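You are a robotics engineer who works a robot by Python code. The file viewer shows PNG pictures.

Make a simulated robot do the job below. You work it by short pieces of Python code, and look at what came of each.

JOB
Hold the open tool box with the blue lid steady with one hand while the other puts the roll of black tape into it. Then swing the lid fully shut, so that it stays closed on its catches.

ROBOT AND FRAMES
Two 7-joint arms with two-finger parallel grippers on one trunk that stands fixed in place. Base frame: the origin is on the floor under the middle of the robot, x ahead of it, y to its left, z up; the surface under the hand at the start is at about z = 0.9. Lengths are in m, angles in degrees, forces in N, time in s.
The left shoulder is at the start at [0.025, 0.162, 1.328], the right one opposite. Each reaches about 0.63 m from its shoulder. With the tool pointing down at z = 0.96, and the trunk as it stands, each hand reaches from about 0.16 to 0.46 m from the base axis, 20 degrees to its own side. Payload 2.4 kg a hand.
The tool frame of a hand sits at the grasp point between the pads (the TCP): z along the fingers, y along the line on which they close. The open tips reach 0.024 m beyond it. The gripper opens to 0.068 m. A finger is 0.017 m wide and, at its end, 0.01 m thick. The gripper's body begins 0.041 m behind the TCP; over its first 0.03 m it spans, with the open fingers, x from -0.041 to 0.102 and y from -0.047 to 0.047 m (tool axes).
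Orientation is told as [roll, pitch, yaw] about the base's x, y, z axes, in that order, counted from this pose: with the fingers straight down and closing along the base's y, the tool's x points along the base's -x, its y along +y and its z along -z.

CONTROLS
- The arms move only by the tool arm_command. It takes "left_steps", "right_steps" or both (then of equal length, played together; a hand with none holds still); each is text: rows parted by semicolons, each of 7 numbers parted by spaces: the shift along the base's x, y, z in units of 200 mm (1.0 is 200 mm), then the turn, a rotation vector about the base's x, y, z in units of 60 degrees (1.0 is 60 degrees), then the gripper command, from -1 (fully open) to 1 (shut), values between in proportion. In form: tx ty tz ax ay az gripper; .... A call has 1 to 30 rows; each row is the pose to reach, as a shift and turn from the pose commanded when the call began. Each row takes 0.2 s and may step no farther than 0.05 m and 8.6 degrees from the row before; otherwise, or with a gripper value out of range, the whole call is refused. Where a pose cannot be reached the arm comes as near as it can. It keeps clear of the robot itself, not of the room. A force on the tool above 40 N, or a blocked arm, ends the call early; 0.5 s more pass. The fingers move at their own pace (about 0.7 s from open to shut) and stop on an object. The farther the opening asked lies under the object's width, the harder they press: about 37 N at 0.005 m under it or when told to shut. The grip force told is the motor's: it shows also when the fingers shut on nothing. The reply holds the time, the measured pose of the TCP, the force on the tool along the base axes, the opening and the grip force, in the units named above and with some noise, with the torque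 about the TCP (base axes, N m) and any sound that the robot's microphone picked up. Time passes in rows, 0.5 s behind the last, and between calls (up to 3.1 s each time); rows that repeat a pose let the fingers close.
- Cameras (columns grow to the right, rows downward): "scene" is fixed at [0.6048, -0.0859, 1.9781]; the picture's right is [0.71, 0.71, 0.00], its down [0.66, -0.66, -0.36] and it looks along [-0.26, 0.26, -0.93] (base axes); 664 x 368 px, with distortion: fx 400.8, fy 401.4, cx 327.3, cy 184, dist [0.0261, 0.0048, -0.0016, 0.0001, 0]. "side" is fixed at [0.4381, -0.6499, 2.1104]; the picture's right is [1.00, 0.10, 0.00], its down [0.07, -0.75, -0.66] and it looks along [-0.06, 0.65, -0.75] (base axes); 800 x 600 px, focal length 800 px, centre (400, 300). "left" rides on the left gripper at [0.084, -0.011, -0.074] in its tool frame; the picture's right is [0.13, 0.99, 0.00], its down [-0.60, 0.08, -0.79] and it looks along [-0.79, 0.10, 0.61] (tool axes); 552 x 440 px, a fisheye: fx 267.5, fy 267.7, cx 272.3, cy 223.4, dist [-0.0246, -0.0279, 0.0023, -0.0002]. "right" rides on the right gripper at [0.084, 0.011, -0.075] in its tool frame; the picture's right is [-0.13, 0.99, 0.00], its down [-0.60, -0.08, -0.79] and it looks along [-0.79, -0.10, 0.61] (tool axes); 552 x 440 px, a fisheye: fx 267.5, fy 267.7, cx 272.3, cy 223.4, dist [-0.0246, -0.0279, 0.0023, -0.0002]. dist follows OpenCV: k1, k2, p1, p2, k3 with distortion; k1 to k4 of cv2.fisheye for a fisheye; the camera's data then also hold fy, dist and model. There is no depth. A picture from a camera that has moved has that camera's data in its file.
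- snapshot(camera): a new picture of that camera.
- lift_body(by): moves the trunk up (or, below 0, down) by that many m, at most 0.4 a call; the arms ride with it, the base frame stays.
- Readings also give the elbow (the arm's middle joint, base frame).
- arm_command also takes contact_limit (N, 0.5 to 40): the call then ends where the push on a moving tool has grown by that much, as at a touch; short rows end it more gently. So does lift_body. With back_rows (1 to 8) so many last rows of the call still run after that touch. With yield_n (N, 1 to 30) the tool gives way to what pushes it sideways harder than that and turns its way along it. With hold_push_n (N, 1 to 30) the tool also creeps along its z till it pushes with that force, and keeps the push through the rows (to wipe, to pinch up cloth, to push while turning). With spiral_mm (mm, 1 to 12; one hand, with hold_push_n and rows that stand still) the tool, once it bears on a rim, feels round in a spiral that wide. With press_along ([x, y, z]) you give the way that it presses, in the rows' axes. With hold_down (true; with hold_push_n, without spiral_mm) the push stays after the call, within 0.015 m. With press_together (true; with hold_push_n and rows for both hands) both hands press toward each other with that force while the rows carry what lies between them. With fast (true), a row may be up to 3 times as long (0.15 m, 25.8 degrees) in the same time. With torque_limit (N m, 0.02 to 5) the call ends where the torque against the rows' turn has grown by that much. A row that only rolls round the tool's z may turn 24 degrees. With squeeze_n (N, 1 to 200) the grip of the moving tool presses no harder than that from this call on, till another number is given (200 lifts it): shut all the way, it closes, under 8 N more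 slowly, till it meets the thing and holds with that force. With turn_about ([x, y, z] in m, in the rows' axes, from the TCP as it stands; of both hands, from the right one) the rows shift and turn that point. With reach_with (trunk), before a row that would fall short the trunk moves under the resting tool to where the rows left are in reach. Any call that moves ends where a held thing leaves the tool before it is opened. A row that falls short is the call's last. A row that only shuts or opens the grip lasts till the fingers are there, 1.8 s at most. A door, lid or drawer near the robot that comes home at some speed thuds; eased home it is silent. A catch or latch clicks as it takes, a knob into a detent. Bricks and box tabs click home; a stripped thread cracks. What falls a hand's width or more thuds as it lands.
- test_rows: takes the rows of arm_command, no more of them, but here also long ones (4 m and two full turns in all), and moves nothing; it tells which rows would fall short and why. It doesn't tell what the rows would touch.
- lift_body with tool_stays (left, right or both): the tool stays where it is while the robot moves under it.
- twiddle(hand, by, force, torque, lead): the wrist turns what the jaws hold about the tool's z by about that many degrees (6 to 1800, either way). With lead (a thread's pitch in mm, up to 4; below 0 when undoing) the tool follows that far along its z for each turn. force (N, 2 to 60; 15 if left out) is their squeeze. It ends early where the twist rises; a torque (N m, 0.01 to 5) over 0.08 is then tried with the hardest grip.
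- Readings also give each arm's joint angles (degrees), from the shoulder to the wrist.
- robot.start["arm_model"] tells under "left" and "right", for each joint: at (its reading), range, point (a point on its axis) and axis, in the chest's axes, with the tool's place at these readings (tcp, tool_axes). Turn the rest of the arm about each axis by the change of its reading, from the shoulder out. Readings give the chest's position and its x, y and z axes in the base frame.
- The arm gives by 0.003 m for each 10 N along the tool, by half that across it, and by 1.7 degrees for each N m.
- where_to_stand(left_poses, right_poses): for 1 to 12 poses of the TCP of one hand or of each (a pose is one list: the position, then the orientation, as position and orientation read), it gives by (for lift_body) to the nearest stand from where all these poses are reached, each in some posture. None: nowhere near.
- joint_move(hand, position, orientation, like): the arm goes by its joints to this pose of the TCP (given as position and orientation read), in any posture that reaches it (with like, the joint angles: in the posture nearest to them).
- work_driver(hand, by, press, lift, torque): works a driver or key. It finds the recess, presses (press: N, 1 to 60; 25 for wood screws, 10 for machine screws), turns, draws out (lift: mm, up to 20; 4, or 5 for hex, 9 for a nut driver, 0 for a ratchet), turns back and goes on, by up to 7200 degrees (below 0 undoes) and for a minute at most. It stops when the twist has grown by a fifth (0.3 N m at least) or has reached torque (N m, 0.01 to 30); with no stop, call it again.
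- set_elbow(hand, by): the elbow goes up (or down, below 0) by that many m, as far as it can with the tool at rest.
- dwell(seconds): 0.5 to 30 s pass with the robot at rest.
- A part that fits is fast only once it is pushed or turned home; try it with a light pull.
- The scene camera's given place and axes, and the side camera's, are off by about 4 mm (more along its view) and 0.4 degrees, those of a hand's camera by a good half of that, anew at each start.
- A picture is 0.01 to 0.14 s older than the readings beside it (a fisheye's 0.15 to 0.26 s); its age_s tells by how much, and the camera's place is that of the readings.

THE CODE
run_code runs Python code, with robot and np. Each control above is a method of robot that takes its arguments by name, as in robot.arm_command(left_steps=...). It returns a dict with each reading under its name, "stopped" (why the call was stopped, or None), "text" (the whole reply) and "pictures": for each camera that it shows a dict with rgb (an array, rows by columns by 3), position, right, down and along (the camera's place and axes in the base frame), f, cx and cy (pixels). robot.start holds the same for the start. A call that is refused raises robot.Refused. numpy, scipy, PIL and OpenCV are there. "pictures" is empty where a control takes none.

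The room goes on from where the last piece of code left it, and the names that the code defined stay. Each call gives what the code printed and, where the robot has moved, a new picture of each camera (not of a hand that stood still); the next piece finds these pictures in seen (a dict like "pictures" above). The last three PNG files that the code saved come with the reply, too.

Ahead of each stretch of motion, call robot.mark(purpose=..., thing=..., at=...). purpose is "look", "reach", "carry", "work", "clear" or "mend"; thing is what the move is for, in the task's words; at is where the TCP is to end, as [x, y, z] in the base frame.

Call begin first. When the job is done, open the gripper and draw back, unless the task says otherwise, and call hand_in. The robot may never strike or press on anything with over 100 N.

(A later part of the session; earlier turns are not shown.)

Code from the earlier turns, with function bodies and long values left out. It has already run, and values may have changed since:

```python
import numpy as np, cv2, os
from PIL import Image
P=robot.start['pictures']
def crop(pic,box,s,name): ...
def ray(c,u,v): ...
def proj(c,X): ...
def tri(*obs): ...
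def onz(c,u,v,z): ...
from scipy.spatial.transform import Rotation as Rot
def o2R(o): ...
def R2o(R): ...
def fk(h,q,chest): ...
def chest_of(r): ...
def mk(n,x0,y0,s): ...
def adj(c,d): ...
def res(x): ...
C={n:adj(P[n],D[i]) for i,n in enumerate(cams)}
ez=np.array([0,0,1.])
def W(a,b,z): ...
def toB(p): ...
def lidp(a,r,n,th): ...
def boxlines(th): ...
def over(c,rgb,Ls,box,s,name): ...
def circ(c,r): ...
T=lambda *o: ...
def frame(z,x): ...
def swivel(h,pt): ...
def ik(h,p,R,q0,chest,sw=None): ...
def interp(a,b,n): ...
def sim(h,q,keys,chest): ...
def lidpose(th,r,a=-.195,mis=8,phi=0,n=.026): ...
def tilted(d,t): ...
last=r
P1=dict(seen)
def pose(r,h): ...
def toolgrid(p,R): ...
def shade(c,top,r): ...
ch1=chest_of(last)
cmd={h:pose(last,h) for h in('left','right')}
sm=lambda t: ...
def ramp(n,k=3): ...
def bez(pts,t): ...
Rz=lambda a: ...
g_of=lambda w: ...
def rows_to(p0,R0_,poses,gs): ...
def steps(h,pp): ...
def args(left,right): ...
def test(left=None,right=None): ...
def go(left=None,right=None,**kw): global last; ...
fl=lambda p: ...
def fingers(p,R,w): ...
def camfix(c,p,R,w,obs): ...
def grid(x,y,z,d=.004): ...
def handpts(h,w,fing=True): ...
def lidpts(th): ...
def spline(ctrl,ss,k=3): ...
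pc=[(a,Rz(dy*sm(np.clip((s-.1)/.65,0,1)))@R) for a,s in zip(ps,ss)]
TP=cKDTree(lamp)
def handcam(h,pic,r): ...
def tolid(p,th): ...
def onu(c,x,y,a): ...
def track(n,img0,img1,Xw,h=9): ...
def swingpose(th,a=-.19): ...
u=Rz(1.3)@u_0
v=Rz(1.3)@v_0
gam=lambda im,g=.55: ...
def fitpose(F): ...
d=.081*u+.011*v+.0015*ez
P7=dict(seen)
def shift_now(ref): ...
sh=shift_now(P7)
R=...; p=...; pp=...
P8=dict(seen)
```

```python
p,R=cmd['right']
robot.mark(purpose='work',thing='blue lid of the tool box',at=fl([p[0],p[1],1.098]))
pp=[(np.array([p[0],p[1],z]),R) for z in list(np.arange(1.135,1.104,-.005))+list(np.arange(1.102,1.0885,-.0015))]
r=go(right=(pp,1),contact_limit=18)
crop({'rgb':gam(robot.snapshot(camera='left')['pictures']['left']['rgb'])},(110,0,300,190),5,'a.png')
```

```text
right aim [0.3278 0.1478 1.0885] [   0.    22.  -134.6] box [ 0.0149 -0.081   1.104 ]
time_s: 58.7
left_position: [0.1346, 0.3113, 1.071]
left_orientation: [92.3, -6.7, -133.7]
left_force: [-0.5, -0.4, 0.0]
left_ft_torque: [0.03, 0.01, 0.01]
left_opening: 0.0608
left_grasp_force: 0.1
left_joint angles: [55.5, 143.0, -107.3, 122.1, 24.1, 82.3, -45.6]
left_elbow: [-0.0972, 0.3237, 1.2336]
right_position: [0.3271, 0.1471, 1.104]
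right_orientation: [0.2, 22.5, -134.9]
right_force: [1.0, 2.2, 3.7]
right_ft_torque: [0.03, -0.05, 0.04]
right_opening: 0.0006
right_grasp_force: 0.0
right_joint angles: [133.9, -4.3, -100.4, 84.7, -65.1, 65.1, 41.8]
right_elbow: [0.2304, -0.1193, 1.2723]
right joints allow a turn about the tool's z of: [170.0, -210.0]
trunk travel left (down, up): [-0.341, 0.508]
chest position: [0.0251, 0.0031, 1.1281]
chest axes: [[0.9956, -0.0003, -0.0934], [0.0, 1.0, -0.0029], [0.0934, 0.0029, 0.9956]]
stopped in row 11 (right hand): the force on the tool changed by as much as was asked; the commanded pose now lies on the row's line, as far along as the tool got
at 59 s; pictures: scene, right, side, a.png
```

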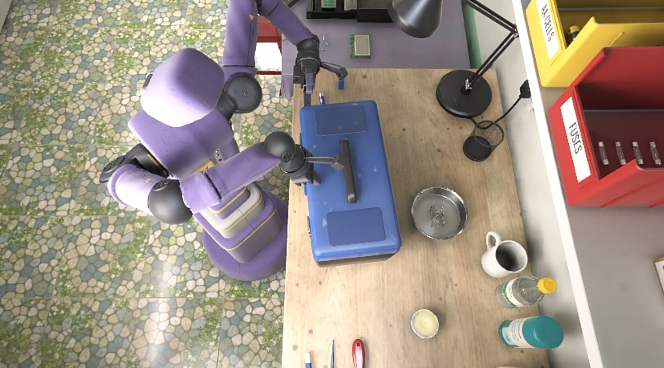

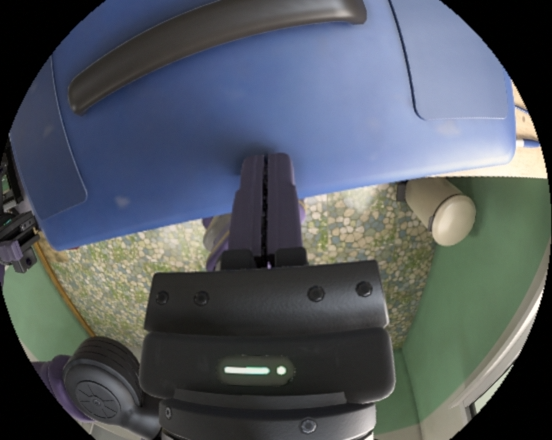

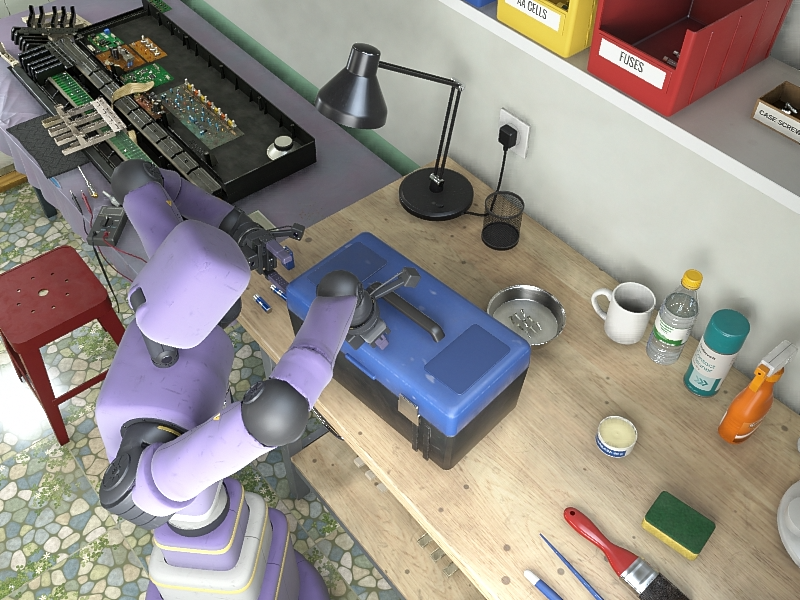

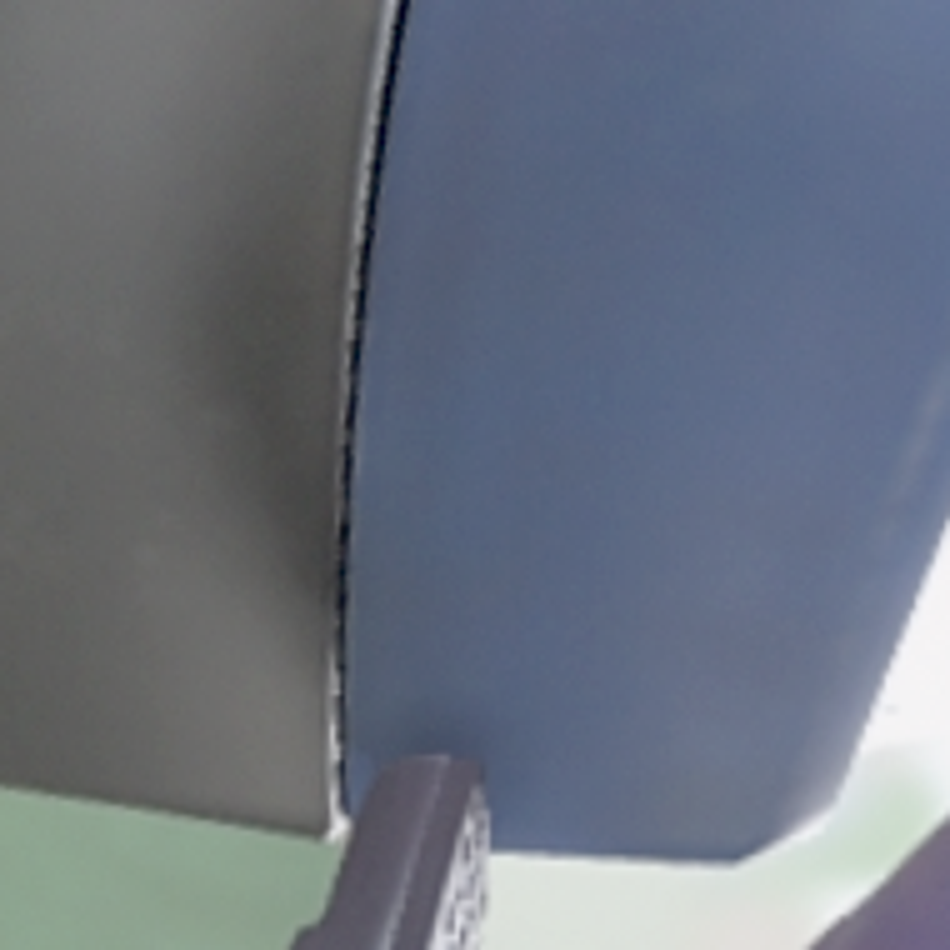

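```python
pL,RL=pose(last,'left');cam0=P8['left']
def camat(p,R):
    c=dict(cam0);M=R@RL.T;c['position']=p+M@(cam0['position']-pL)
    for k in('right','down','along'):c[k]=M@cam0[k]
    return c
fz=[W(-.30,.04,.901),W(-.265,.034,.901),W(-.297,.07,.901),W(-.262,.063,.901)]
p,R=cmd['left']
for tgt in[W(-.29,-.04,1.09),W(-.31,-.02,1.09)]:
  for tilt,roll in[(0,30),(0,45),(20,20),(20,35),(35,20),(45,10)]:
    Rn=Rot.from_rotvec(v*np.radians(tilt)).as_matrix()@Rot.from_rotvec(u*np.radians(roll)).as_matrix()@R
    q,e,pt=ik('left',tgt,Rn,np.array(last['left_joint angles']),ch1);Wp=handpts('left',.068)@Rn.T+tgt
    print(toB(tgt).round(2),tilt,roll,proj(camat(tgt,Rn),fz).round(0).tolist(),'lamp %.3f'%TP.query(Wp)[0].min(),q.round(0),round(e,1))
```

```text
[-0.29 -0.04  1.09] 0 30 [[-13.0, 205.0], [8.0, 170.0], [-30.0, 180.0], [-7.0, 147.0]] lamp 0.111 [  64.  145. -103.  106.   17.   90.  -59.] 0.0
[-0.29 -0.04  1.09] 0 45 [[22.0, 240.0], [40.0, 207.0], [-0.0, 221.0], [19.0, 189.0]] lamp 0.109 [  66.  147. -102.  107.   15.   88.  -71.] 0.0
[-0.29 -0.04  1.09] 20 20 [[13.0, 103.0], [45.0, 76.0], [5.0, 76.0], [38.0, 51.0]] lamp 0.099 [  17.  147. -100.  109.   32.   96.  -75.] 0.0
[-0.29 -0.04  1.09] 20 35 [[31.0, 148.0], [58.0, 119.0], [15.0, 125.0], [43.0, 97.0]] lamp 0.090 [   8.  147. -101.  109.   36.   99.  -95.] 0.0
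[-0.29 -0.04  1.09] 35 20 [[56.0, 59.0], [92.0, 39.0], [50.0, 33.0], [86.0, 14.0]] lamp 0.084 [ 99. 147. -75. 112. -34.  92.  11.] 0.0
[-0.29 -0.04  1.09] 45 10 [[95.0, 8.0], [135.0, -3.0], [97.0, -20.0], [137.0, -29.0]] lamp 0.086 [ 90. 147. -71. 113. -35.  91.  21.] 0.0
[-0.31 -0.02  1.09] 0 30 [[10.0, 196.0], [32.0, 164.0], [-8.0, 172.0], [15.0, 142.0]] lamp 0.102 [  64.  141. -103.   96.   18.   96.  -57.] 0.0
[-0.31 -0.02  1.09] 0 45 [[45.0, 230.0], [63.0, 199.0], [22.0, 211.0], [42.0, 181.0]] lamp 0.096 [  69.  143. -102.   97.   14.   93.  -68.] 0.0
[-0.31 -0.02  1.09] 20 20 [[39.0, 101.0], [70.0, 77.0], [29.0, 73.0], [61.0, 52.0]] lamp 0.092 [ 48. 146. -95.  99.  13.  90. -47.] 0.0
[-0.31 -0.02  1.09] 20 35 [[57.0, 141.0], [83.0, 115.0], [40.0, 119.0], [68.0, 94.0]] lamp 0.079 [ 53. 147. -93.  99.   9.  88. -58.] 0.0
[-0.31 -0.02  1.09] 35 20 [[83.0, 61.0], [117.0, 43.0], [75.0, 34.0], [111.0, 18.0]] lamp 0.075 [ 78. 147. -79. 102. -21.  88.  -9.] 0.0
[-0.31 -0.02  1.09] 45 10 [[120.0, 16.0], [158.0, 7.0], [121.0, -12.0], [159.0, -19.0]] lamp 0.078 [ 75. 147. -74. 104. -27.  88.   6.] 0.0
at 59 s; pictures: none, as the robot has not moved
```

```python
p,R=cmd['left'];tgt=W(-.32,-.02,1.09)
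Rn=Rot.from_rotvec(v*np.radians(15)).as_matrix()@Rot.from_rotvec(u*np.radians(38)).as_matrix()@R
ss=ramp(11,3);rv=Rot.from_matrix(Rn@R.T).as_rotvec()
pl5=[(a,Rot.from_rotvec(rv*s).as_matrix()@R) for a,s in zip(spline([p,p-.04*u,tgt],ss),ss)]
cmd['right']=(np.array([.3278,.1478,1.103]),pc[-1][1]);p,R=cmd['right'];back=W(.09,-.19,1.16)
pr5=[(a,R) for a in spline([p,p+.05*ez,back],ss)]
gr=[1,1]+[-1]*9
if test((pl5,-1),(pr5,gr)):
    robot.mark(purpose='clear',thing='tool box with the blue lid',at=fl(back))
    r=go((pl5,-1),(pr5,gr))
```

```text
left 11 (np.float64(0.012), np.float64(5.09))
right 11 (np.float64(0.0196), np.float64(0.0))
every row is in reach
left aim [0.0941 0.3953 1.09  ] [  69.2   27.9 -143.2] box [-0.3197 -0.0244  1.0894]
right aim [0.3226 0.0148 1.16  ] [   0.    22.  -134.6] box [ 0.09   -0.1922  1.1618]
time_s: 61.1
left_position: [0.0917, 0.3915, 1.0894]
left_orientation: [70.3, 27.6, -143.1]
left_force: [-0.9, 0.2, -0.5]
left_ft_torque: [0.03, 0.01, -0.02]
left_opening: 0.0678
left_grasp_force: 0.0
left_joint angles: [59.8, 146.4, -96.6, 96.7, 8.2, 92.6, -59.4]
left_elbow: [-0.11, 0.3148, 1.2289]
right_position: [0.3213, 0.013, 1.1618]
right_orientation: [0.0, 21.8, -134.9]
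right_force: [0.6, 0.1, 0.0]
right_ft_torque: [-0.03, 0.0, -0.01]
right_opening: 0.0674
right_grasp_force: 0.0
right_joint angles: [138.9, 25.6, -95.6, 103.1, -60.6, 75.9, 33.1]
right_elbow: [0.2061, -0.2419, 1.2815]
left joints allow a turn about the tool's z of: [170.0, -260.0]
right joints allow a turn about the tool's z of: [170.0, -210.0]
trunk travel left (down, up): [-0.341, 0.508]
chest position: [0.025, 0.0007, 1.1298]
chest axes: [[0.9957, -0.0002, -0.0931], [0.0, 1.0, -0.0018], [0.0931, 0.0018, 0.9957]]
at 61 s; pictures: scene, right, left, side
```

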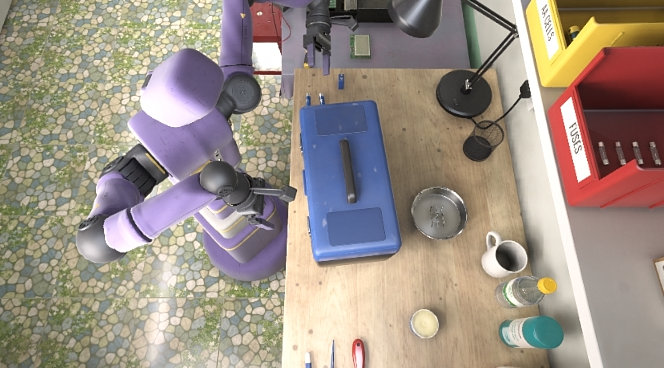

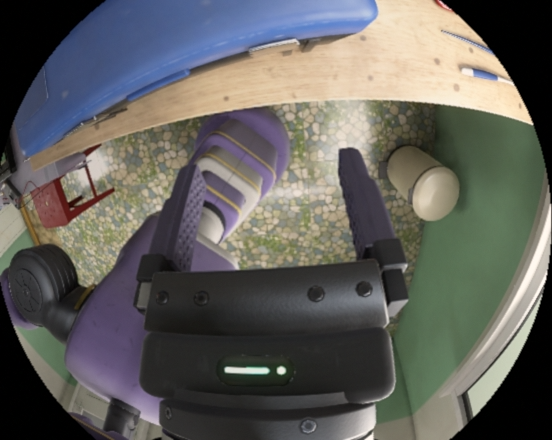

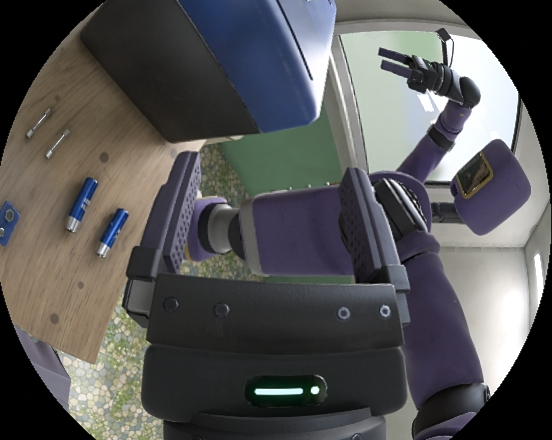

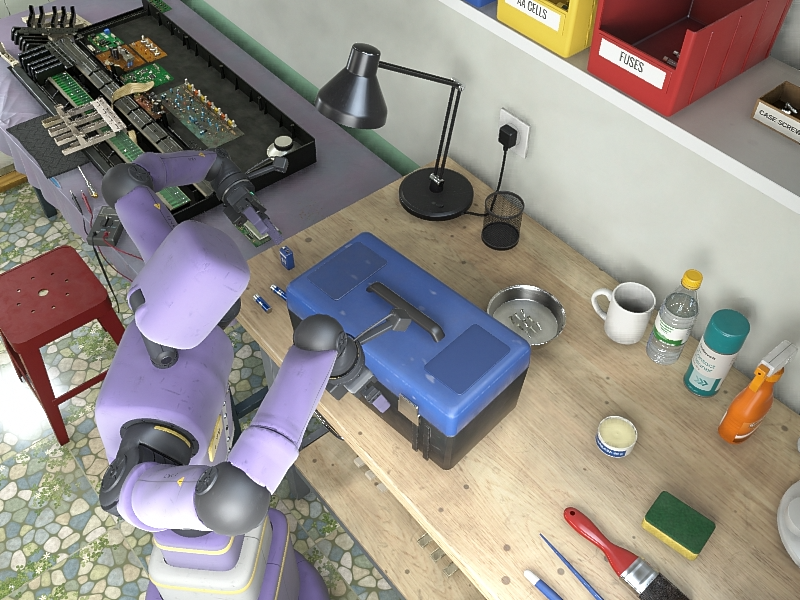

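```python
c=seen['left']
for a0,b0,a1,b1 in[((375,18),(396,10),(68,130),(48,157)),((385,35),(405,28),(51,108),(28,136))]:
    A0,B0,A1,B1=onz(P1['left'],*a0,.901),onz(P1['left'],*b0,.901),onz(c,*a1,.901),onz(c,*b1,.901)
    ang=lambda d:np.degrees(np.arctan2(d[1],d[0]))
    print('fuse moved',np.linalg.norm((A1+B1-A0-B0)/2).round(4),'turned',round(ang(B1-A1)-ang(B0-A0),1))
print('box foot',track('side',P['side']['rgb'],seen['side']['rgb'],onz(C['side'],447,464,.9),6))
Image.fromarray(np.hstack([P['side']['rgb'][30:600,240:800],seen['side']['rgb'][30:600,240:800]])).save('a.png')
crop({'rgb':gam(c['rgb'],.7)},(0,0,340,270),3,'b.png')
```

```text
fuse moved 0.0168 turned 4.0
fuse moved 0.0193 turned 5.4
box foot [ 0.0017 -0.0042  0.    ]
at 61 s; pictures: a.png, b.png
```

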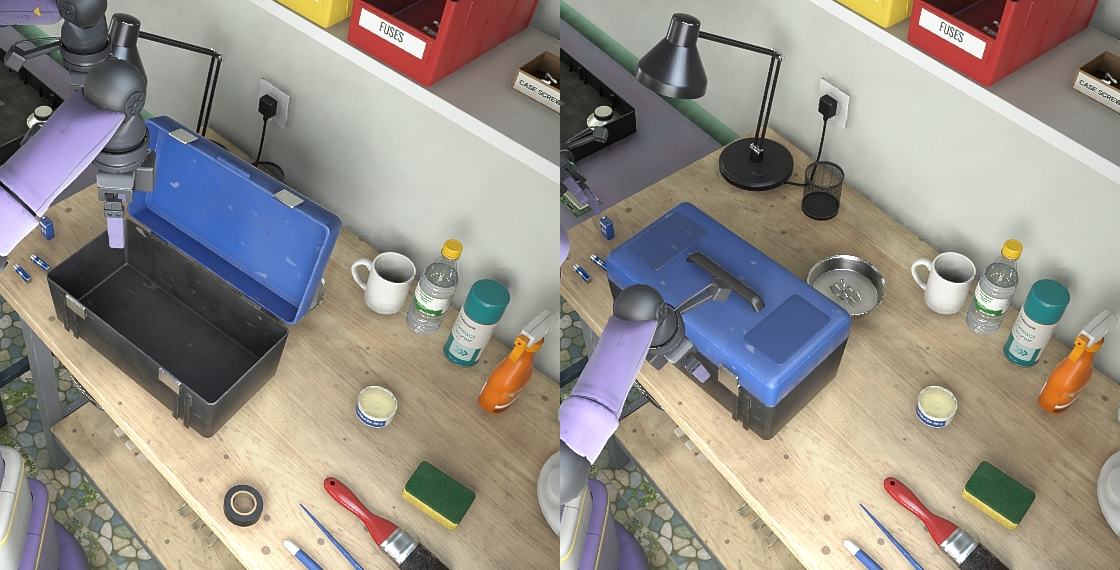

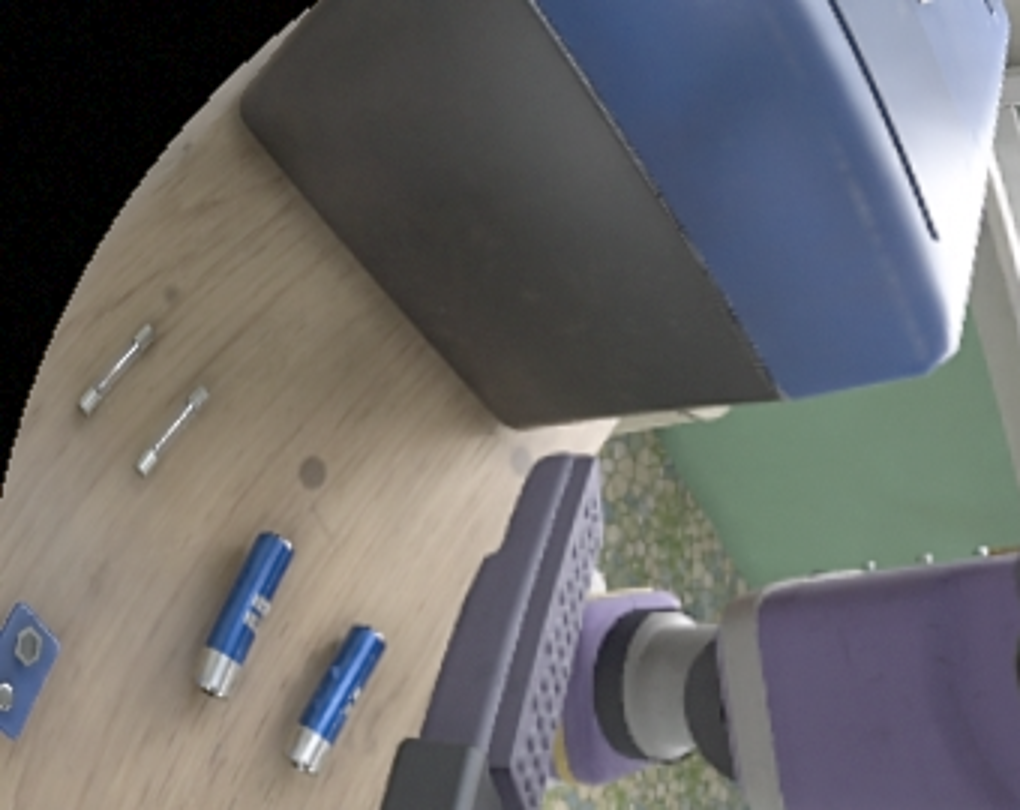

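Request:
hand_in()

```text
Handed in.
```

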